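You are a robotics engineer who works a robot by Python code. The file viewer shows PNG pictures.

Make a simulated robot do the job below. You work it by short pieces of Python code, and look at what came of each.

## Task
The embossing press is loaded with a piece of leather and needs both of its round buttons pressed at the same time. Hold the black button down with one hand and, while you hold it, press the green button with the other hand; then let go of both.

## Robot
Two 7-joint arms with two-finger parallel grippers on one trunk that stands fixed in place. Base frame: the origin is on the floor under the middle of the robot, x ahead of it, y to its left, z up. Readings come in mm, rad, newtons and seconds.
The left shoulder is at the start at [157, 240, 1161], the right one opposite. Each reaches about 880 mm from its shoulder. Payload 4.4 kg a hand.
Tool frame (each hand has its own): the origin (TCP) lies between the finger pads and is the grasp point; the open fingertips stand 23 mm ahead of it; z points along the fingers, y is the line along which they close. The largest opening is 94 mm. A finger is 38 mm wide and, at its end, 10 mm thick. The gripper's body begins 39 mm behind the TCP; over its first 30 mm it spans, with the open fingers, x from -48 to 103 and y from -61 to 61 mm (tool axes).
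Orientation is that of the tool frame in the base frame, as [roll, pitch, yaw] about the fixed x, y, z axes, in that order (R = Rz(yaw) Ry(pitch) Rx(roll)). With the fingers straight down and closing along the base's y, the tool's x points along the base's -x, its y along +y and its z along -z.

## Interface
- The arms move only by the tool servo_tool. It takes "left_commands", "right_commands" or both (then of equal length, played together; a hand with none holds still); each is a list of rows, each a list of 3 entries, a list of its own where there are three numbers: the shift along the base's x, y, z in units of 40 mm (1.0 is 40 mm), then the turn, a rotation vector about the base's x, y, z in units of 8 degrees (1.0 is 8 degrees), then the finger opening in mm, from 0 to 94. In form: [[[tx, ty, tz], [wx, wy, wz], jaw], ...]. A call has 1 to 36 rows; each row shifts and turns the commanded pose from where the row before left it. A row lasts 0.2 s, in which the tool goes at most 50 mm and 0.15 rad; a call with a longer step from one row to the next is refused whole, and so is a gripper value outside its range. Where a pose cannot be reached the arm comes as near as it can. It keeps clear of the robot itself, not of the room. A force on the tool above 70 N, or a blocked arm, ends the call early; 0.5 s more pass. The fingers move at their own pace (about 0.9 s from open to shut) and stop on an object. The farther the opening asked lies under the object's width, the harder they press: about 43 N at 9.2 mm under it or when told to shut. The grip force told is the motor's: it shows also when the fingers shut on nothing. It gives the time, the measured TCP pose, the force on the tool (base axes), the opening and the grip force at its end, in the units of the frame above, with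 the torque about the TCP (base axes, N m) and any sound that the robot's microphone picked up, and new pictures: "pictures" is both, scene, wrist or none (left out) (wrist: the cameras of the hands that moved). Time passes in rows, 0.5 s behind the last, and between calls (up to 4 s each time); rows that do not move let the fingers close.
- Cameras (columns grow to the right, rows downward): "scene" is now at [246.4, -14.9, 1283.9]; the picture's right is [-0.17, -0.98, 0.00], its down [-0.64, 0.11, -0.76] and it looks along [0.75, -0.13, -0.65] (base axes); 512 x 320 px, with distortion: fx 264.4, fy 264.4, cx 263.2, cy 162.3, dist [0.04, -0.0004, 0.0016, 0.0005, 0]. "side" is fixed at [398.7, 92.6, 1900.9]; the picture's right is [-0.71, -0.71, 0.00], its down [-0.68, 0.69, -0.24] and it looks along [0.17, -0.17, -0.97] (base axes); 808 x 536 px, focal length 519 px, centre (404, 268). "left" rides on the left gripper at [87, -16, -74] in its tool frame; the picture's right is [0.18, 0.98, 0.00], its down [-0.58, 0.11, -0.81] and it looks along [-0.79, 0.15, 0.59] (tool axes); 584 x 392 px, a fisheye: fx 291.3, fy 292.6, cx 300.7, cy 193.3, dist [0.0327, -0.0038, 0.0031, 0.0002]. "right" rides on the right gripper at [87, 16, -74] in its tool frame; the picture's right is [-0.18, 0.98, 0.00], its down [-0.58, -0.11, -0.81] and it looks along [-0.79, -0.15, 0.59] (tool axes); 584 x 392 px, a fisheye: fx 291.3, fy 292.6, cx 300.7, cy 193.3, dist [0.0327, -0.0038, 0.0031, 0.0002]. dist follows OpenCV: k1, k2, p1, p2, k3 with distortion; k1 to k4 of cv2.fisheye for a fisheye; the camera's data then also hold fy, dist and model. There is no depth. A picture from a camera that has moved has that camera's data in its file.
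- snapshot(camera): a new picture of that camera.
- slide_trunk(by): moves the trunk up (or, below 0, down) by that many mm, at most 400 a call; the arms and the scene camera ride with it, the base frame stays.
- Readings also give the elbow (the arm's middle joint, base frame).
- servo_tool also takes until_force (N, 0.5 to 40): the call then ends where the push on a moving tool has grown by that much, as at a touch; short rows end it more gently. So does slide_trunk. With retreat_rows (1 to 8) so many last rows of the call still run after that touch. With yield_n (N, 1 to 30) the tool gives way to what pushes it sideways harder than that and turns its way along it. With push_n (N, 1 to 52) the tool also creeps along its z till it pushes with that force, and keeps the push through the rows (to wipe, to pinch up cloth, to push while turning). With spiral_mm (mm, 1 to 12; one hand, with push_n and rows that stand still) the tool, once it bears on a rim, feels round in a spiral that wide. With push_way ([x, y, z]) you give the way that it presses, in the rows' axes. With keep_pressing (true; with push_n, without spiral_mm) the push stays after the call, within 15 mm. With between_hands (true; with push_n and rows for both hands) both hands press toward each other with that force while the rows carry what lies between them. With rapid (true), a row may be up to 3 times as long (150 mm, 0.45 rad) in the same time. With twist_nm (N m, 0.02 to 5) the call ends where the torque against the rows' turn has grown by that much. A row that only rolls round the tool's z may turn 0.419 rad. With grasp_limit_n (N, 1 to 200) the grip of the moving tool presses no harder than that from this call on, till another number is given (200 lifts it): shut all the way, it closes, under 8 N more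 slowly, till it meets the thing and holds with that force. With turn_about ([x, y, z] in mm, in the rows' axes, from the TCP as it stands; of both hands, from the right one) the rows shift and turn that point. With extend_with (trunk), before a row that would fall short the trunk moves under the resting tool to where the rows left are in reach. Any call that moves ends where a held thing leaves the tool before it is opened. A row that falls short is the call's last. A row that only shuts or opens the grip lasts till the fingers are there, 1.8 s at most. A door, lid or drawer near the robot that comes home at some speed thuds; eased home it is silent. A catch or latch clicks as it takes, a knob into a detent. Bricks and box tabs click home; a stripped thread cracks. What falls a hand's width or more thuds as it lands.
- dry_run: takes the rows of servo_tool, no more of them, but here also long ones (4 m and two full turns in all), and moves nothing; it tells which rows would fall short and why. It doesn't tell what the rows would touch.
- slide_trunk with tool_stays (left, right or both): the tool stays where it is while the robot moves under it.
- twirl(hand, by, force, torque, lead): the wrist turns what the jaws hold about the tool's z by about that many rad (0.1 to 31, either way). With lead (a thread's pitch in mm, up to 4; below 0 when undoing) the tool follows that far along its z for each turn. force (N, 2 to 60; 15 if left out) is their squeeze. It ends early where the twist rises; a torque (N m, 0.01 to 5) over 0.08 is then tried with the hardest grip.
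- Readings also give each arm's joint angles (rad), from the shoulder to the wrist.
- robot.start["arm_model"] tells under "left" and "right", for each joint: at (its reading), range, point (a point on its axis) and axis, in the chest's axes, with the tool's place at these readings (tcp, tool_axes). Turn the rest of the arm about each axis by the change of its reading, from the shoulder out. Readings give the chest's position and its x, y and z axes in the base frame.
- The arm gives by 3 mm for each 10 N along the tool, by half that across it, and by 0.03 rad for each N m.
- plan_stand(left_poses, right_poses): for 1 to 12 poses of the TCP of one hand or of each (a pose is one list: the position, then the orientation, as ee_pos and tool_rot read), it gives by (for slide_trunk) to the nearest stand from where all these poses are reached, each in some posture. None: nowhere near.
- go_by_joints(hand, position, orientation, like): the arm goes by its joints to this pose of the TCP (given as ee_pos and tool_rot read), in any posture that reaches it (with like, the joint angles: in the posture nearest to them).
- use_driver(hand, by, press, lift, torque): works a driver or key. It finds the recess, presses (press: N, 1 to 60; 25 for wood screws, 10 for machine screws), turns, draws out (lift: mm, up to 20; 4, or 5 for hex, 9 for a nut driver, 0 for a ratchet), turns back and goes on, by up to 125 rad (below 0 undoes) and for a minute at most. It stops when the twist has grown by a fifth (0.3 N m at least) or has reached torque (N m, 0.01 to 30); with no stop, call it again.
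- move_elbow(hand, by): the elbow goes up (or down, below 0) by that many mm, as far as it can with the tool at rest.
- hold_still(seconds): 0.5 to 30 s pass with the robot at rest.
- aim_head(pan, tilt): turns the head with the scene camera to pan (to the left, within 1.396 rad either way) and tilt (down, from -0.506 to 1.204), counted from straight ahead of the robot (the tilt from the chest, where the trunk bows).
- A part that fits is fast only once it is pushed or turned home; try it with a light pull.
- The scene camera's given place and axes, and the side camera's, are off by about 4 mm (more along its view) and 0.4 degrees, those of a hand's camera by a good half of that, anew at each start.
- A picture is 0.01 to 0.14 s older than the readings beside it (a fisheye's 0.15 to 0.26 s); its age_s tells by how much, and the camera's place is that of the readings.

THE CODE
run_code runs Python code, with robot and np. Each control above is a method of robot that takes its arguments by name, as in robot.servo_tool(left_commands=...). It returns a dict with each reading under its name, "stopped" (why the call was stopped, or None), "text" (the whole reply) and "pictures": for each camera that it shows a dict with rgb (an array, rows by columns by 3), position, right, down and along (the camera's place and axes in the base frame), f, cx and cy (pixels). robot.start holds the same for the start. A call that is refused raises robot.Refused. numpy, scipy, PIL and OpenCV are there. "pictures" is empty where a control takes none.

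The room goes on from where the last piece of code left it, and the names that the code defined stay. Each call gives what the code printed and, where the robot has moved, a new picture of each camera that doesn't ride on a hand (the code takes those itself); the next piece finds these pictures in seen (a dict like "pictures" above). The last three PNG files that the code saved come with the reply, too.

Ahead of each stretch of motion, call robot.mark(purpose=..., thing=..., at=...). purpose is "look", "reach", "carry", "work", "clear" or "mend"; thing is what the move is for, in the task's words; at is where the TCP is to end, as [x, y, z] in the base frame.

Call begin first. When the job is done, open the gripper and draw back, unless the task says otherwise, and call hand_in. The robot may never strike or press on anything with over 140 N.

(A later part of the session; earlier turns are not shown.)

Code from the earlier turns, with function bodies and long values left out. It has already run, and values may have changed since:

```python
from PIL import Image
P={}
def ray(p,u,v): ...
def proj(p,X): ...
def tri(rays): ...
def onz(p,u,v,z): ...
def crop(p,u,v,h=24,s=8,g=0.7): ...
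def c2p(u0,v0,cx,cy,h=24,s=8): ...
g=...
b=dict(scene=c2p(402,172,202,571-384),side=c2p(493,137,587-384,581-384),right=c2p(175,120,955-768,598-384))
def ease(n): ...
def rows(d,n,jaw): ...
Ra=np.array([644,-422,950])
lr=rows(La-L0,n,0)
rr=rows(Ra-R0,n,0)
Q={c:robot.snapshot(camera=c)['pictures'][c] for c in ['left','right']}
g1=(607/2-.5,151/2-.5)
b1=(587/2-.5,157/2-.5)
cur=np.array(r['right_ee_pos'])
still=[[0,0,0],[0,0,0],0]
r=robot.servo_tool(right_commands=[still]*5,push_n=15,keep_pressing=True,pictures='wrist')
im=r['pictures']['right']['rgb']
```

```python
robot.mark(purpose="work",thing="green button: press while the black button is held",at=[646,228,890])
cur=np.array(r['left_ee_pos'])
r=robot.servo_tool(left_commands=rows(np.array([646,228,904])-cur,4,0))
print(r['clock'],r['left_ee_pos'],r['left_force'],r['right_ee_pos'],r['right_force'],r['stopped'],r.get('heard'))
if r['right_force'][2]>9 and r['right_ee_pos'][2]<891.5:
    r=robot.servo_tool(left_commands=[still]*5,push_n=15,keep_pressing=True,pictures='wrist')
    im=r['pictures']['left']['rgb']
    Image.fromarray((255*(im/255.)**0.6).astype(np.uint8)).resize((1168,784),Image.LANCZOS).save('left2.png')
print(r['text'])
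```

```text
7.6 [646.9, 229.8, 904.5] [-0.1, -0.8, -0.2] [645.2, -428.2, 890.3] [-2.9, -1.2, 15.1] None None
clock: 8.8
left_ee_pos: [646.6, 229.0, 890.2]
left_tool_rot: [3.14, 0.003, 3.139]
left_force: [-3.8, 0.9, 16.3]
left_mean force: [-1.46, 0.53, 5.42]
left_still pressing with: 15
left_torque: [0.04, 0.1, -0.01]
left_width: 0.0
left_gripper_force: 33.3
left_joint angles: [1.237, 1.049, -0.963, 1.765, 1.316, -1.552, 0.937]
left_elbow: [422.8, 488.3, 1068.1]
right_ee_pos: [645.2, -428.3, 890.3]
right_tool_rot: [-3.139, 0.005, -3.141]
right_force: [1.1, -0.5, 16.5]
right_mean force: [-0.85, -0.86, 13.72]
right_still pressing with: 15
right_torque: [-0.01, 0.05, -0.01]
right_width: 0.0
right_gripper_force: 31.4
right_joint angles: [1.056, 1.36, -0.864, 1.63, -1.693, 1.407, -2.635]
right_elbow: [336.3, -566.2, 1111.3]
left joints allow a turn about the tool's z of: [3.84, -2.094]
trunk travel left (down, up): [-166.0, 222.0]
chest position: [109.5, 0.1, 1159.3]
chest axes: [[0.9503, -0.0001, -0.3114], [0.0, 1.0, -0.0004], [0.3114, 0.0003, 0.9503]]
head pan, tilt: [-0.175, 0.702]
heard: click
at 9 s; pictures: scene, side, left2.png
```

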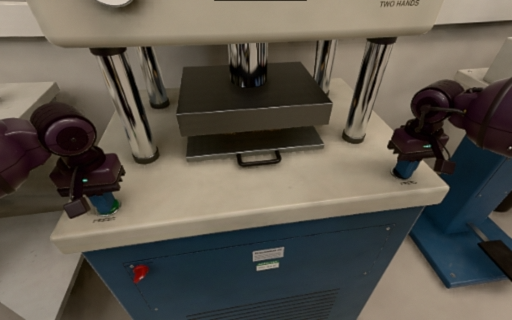

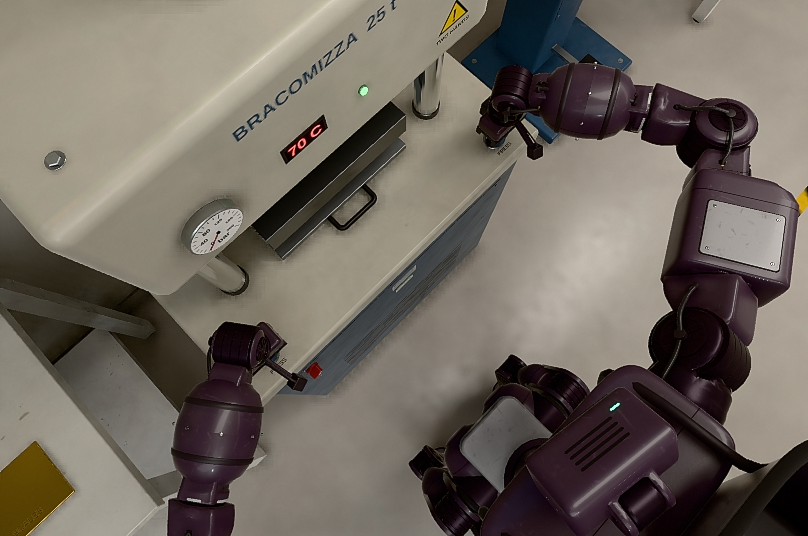

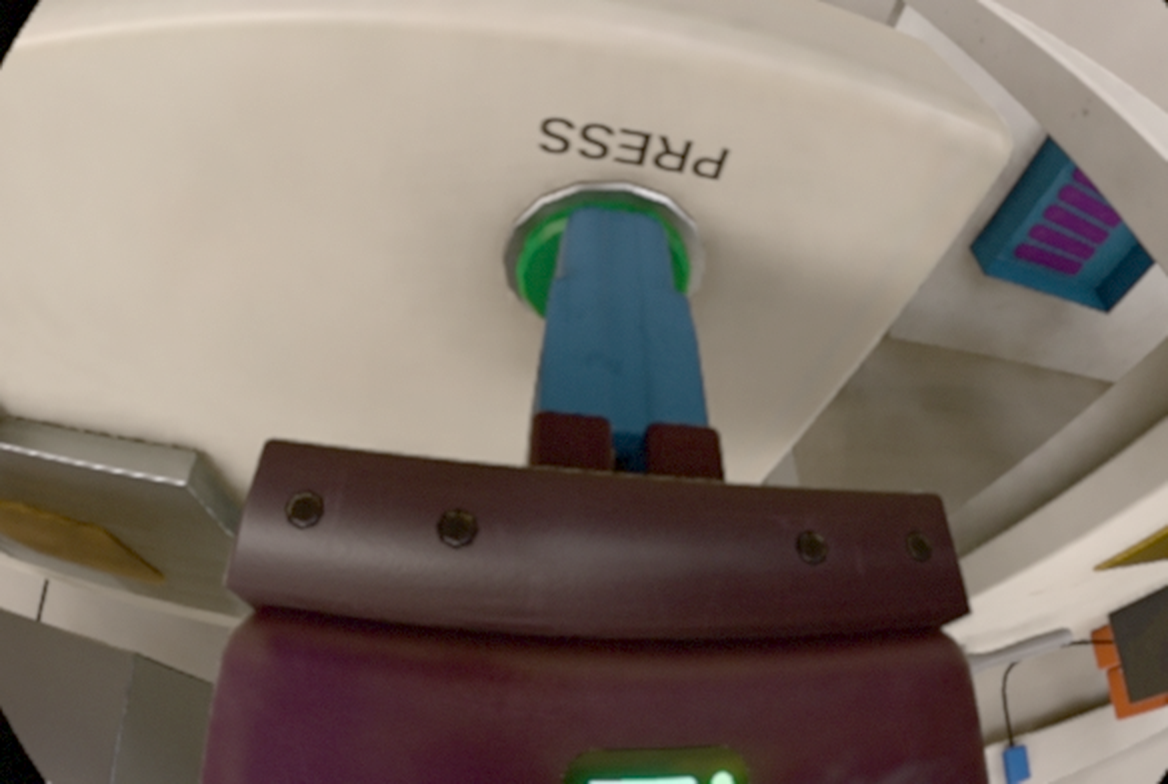

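```python
def views():
    s=robot.snapshot(camera='scene'); a=s['pictures']['scene']['rgb'][0:200,120:400]
    b_=robot.snapshot(camera='side')['pictures']['side']['rgb'][70:270,160:440]
    c=robot.snapshot(camera='right')['pictures']['right']['rgb'][190:390,384:584]
    print('clock',s.get('clock'))
    return np.hstack([a,b_,c])
v0=views()
r=robot.hold_still(seconds=0.5)
print(r['text'])
v1=views()
im=np.vstack([v0,v1]);Image.fromarray(im).resize((im.shape[1]*2,im.shape[0]*2),Image.LANCZOS).save('stroke.png')
```

```text
clock None
clock: 10.4
left_ee_pos: [646.6, 229.0, 890.2]
left_tool_rot: [3.14, 0.003, 3.139]
left_force: [-2.4, 0.8, 13.3]
left_mean force: [-3.29, 1.03, 13.6]
left_still pressing with: 15
left_torque: [0.02, 0.13, 0.01]
left_width: 0.0
left_gripper_force: 33.1
left_joint angles: [1.239, 1.051, -0.962, 1.768, 1.318, -1.553, 0.939]
left_elbow: [422.8, 488.3, 1068.1]
right_ee_pos: [645.2, -428.3, 890.3]
right_tool_rot: [-3.139, 0.005, -3.141]
right_force: [0.1, -1.1, 14.6]
right_mean force: [-0.2, -0.7, 13.5]
right_still pressing with: 15
right_torque: [0.02, 0.06, -0.01]
right_width: 0.0
right_gripper_force: 31.9
right_joint angles: [1.056, 1.363, -0.862, 1.634, -1.691, 1.407, -2.634]
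right_elbow: [333.4, -567.5, 1112.7]
trunk travel left (down, up): [-166.0, 222.0]
chest position: [109.0, 0.4, 1158.0]
chest axes: [[0.9496, -0.0001, -0.3133], [0.0, 1.0, -0.0003], [0.3133, 0.0003, 0.9496]]
head pan, tilt: [-0.175, 0.702]
clock None
at 10 s; pictures: scene, side, stroke.png
```

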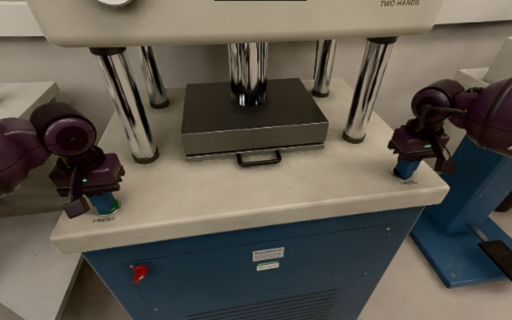

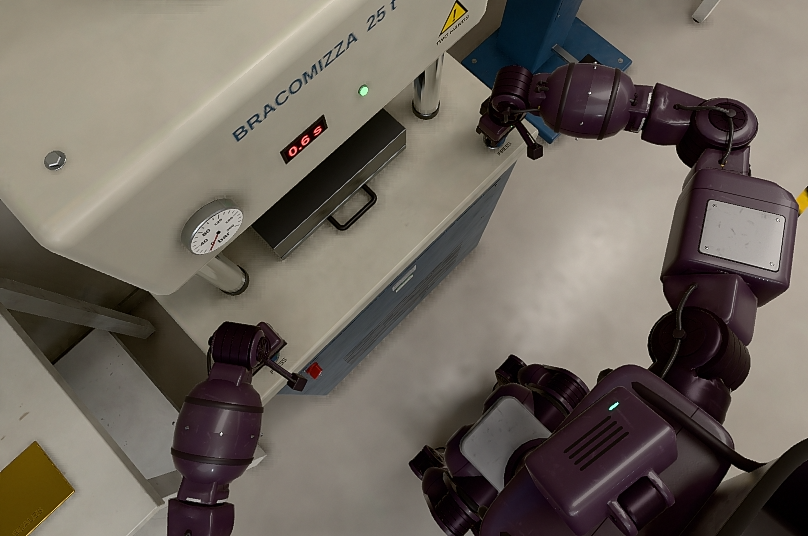

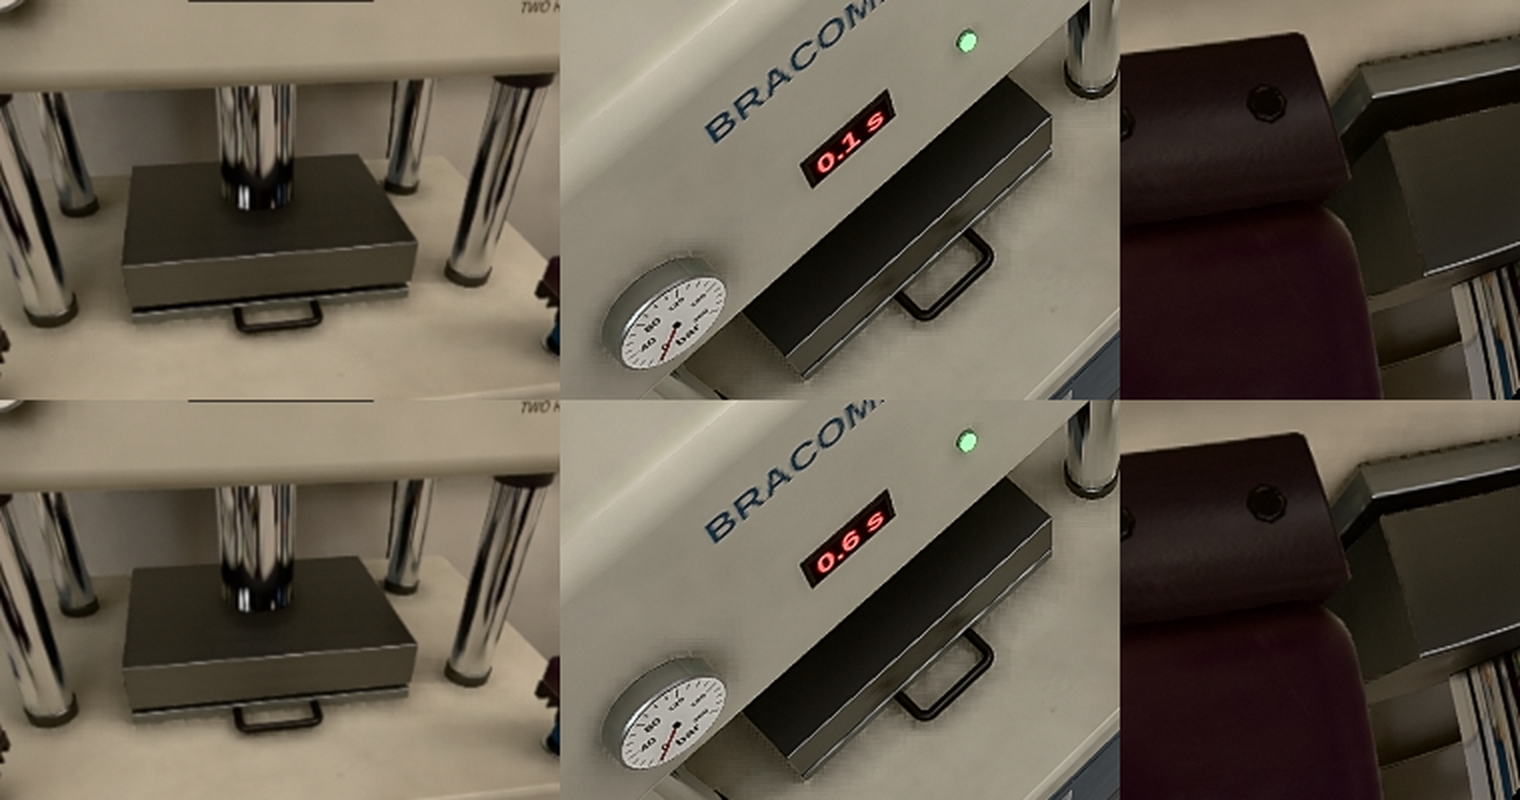

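```python
def clear_rows(dx,dy,dz,n=8):
    t=np.linspace(0,1,n+1); s=3*t**2-2*t**3
    p1=np.array([0,0,dz*0.7]);p2=np.array([dx,dy,dz])
    pts=(2*s*(1-s))[:,None]*p1+(s**2)[:,None]*p2
    jaws=[0,0,0]+[94]*(n-3)
    return [[(d/40).tolist(),[0,0,0],j] for d,j in zip(np.diff(pts,axis=0),jaws)]
lc=clear_rows(-90,10,140);rc=clear_rows(-90,30,140)
d=robot.dry_run(left_commands=lc,right_commands=rc);print(d['text'])
if 'every row is in reach' in d['text']:
    robot.mark(purpose="clear",thing="both buttons: let go and draw back",at=[555,-398,1027])
    r=robot.servo_tool(left_commands=lc,right_commands=rc,pictures='wrist')
    print(r['text'])
    for c in ('left','right'):
        im=r['pictures'][c]['rgb']
        Image.fromarray((255*(im/255.)**0.7).astype(np.uint8)).resize((1168,784),Image.LANCZOS).save(c+'3.png')
```

```text
every row is in reach
clock: 13.1
left_ee_pos: [559.0, 239.1, 1022.8]
left_tool_rot: [3.139, 0.006, 3.141]
left_force: [-0.2, -0.4, 0.2]
left_torque: [0.01, -0.02, -0.01]
left_width: 93.7
left_gripper_force: 0.1
left_joint angles: [1.307, 1.283, -0.805, 2.136, 1.571, -1.703, 1.134]
left_elbow: [384.7, 535.5, 1138.8]
right_ee_pos: [556.3, -398.2, 1024.8]
right_tool_rot: [-3.139, 0.001, -3.141]
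right_force: [0.0, 0.6, -0.6]
right_torque: [-0.02, -0.01, -0.01]
right_width: 93.5
right_gripper_force: 0.0
right_joint angles: [1.075, 1.662, -0.717, 2.03, -1.461, 1.511, -2.449]
right_elbow: [271.2, -595.3, 1203.4]
left joints allow a turn about the tool's z of: [4.014, -1.745]
right joints allow a turn about the tool's z of: [5.411, -0.524]
trunk travel left (down, up): [-166.0, 222.0]
chest position: [111.3, 0.8, 1158.7]
chest axes: [[0.9489, 0.0, -0.3156], [0.0, 1.0, 0.0], [0.3156, 0.0, 0.9489]]
head pan, tilt: [-0.175, 0.702]
at 13 s; pictures: scene, side, left3.png, right3.png
```

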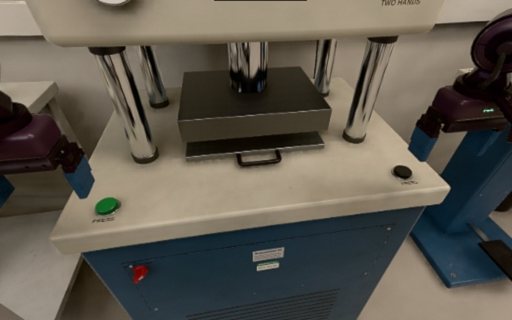

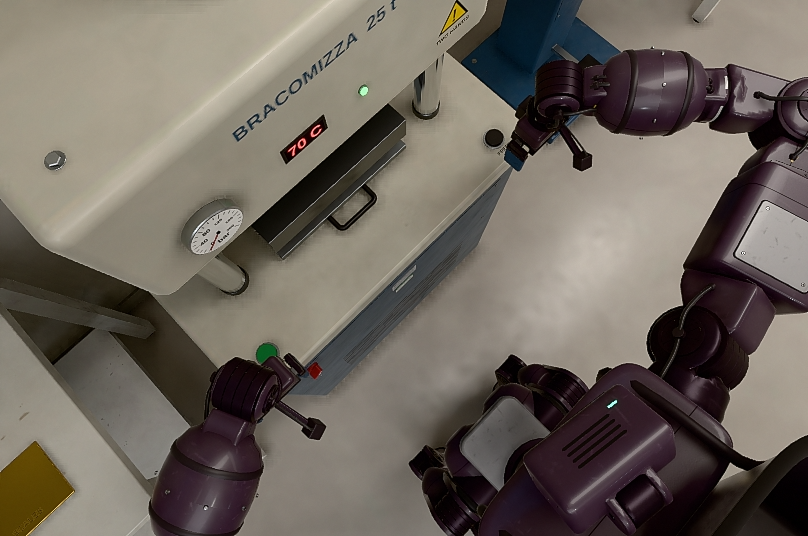

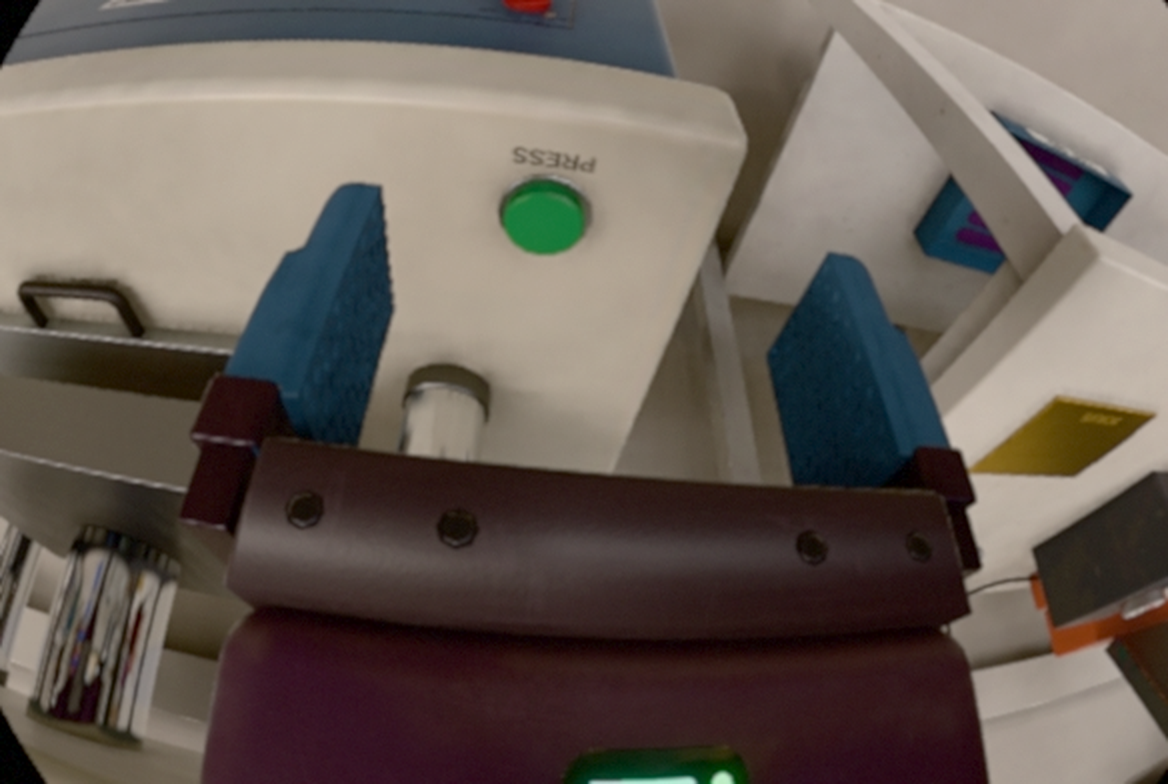

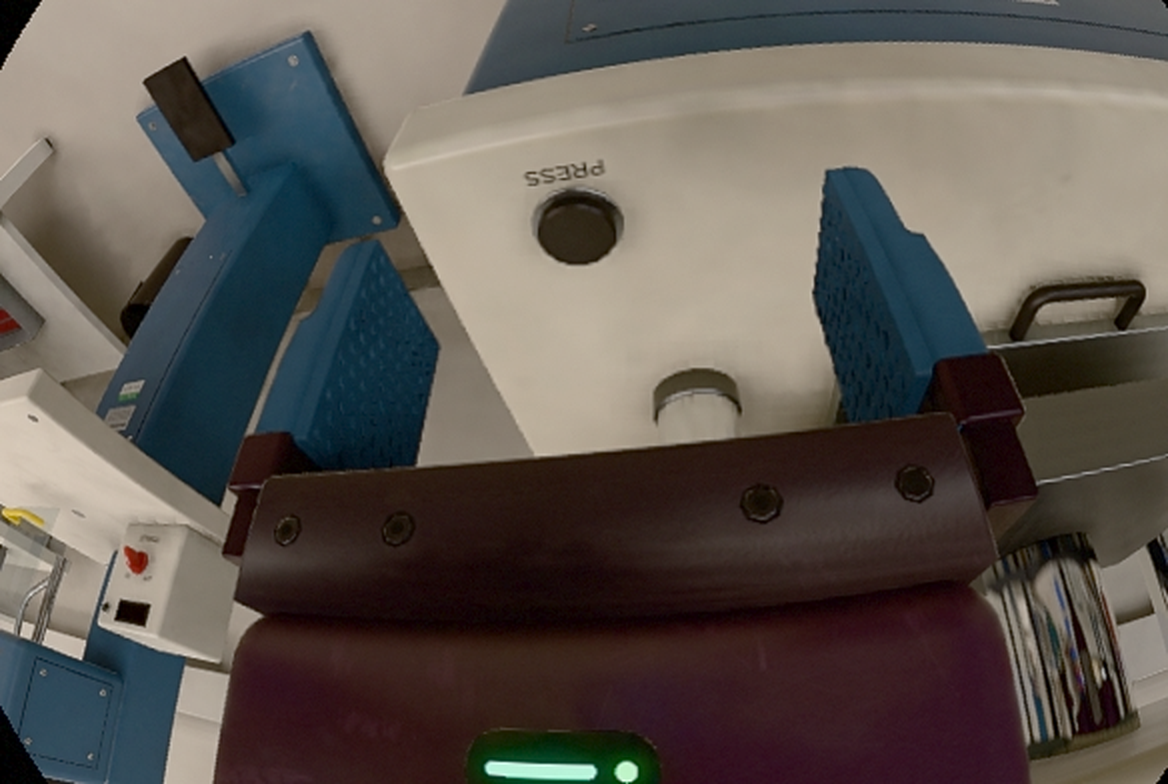

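```python
F={c:robot.snapshot(camera=c)['pictures'][c] for c in ['scene','left','right']}
Image.fromarray(F['scene']['rgb']).resize((1024,640),Image.LANCZOS).save('scene4.png')
Image.fromarray(np.hstack([crop(P['scene'],252,128,48,8,0.55),crop(F['scene'],252,128,48,8,0.55)])).save('leather.png')
Image.fromarray((255*(np.hstack([F['right']['rgb'],F['left']['rgb']])/255.)**0.6).astype(np.uint8)).save('hands4.png')
```

```text
at 15 s; pictures: scene4.png, leather.png, hands4.png
```

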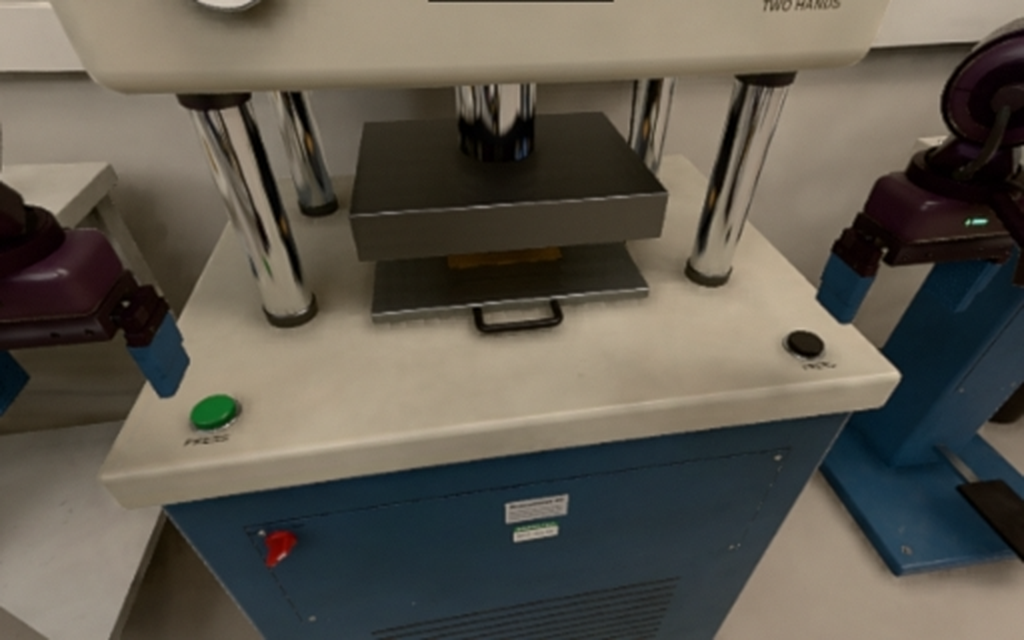

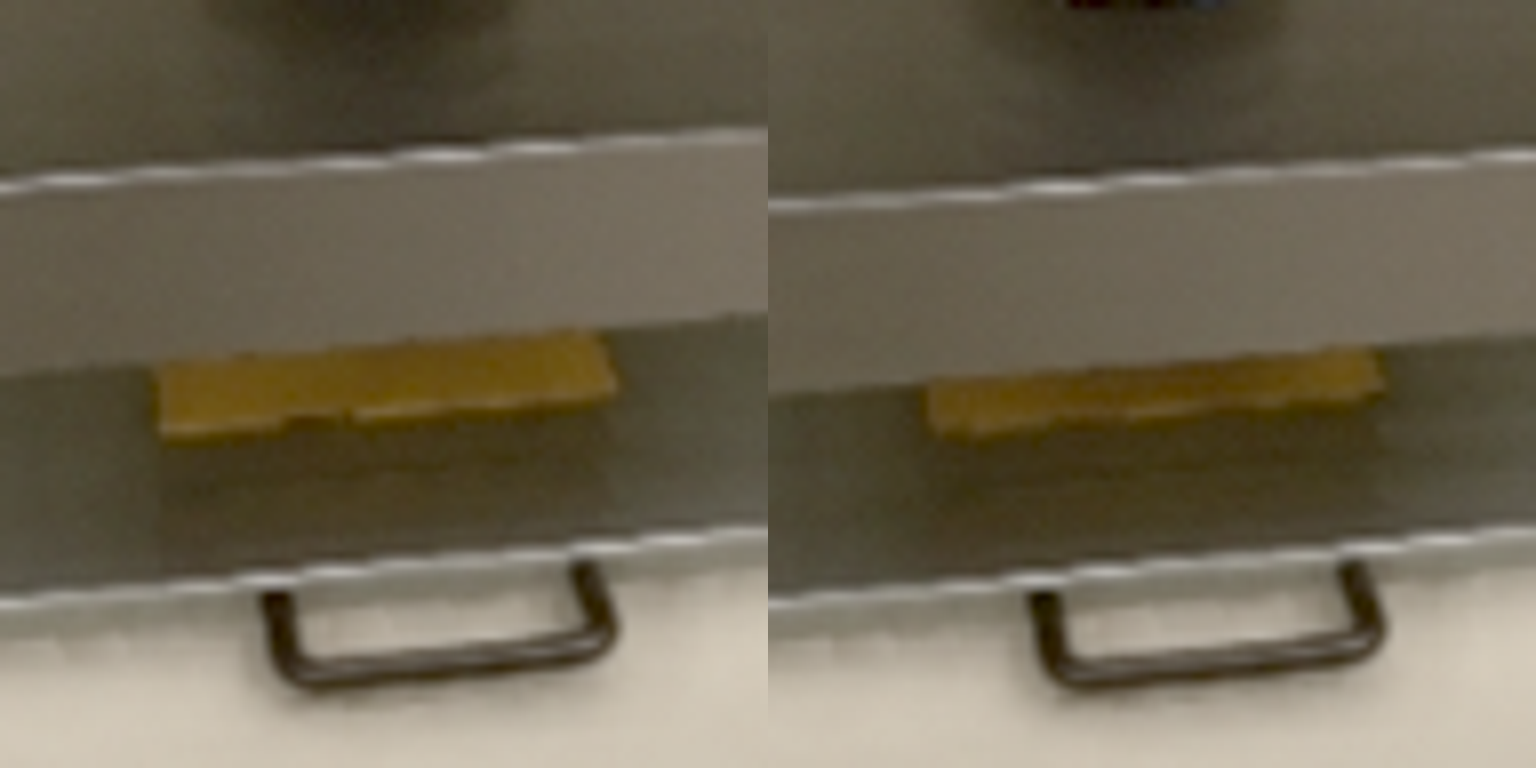

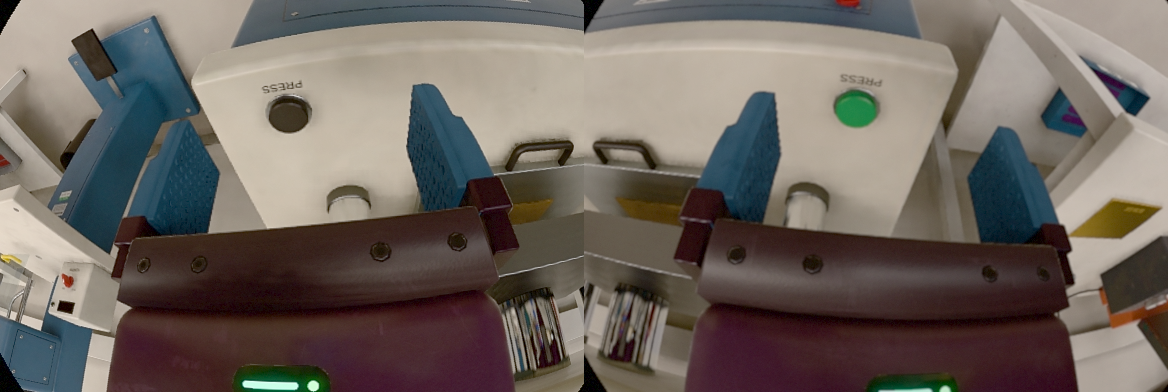

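Request:
hand_in()

```text
Handed in.
```

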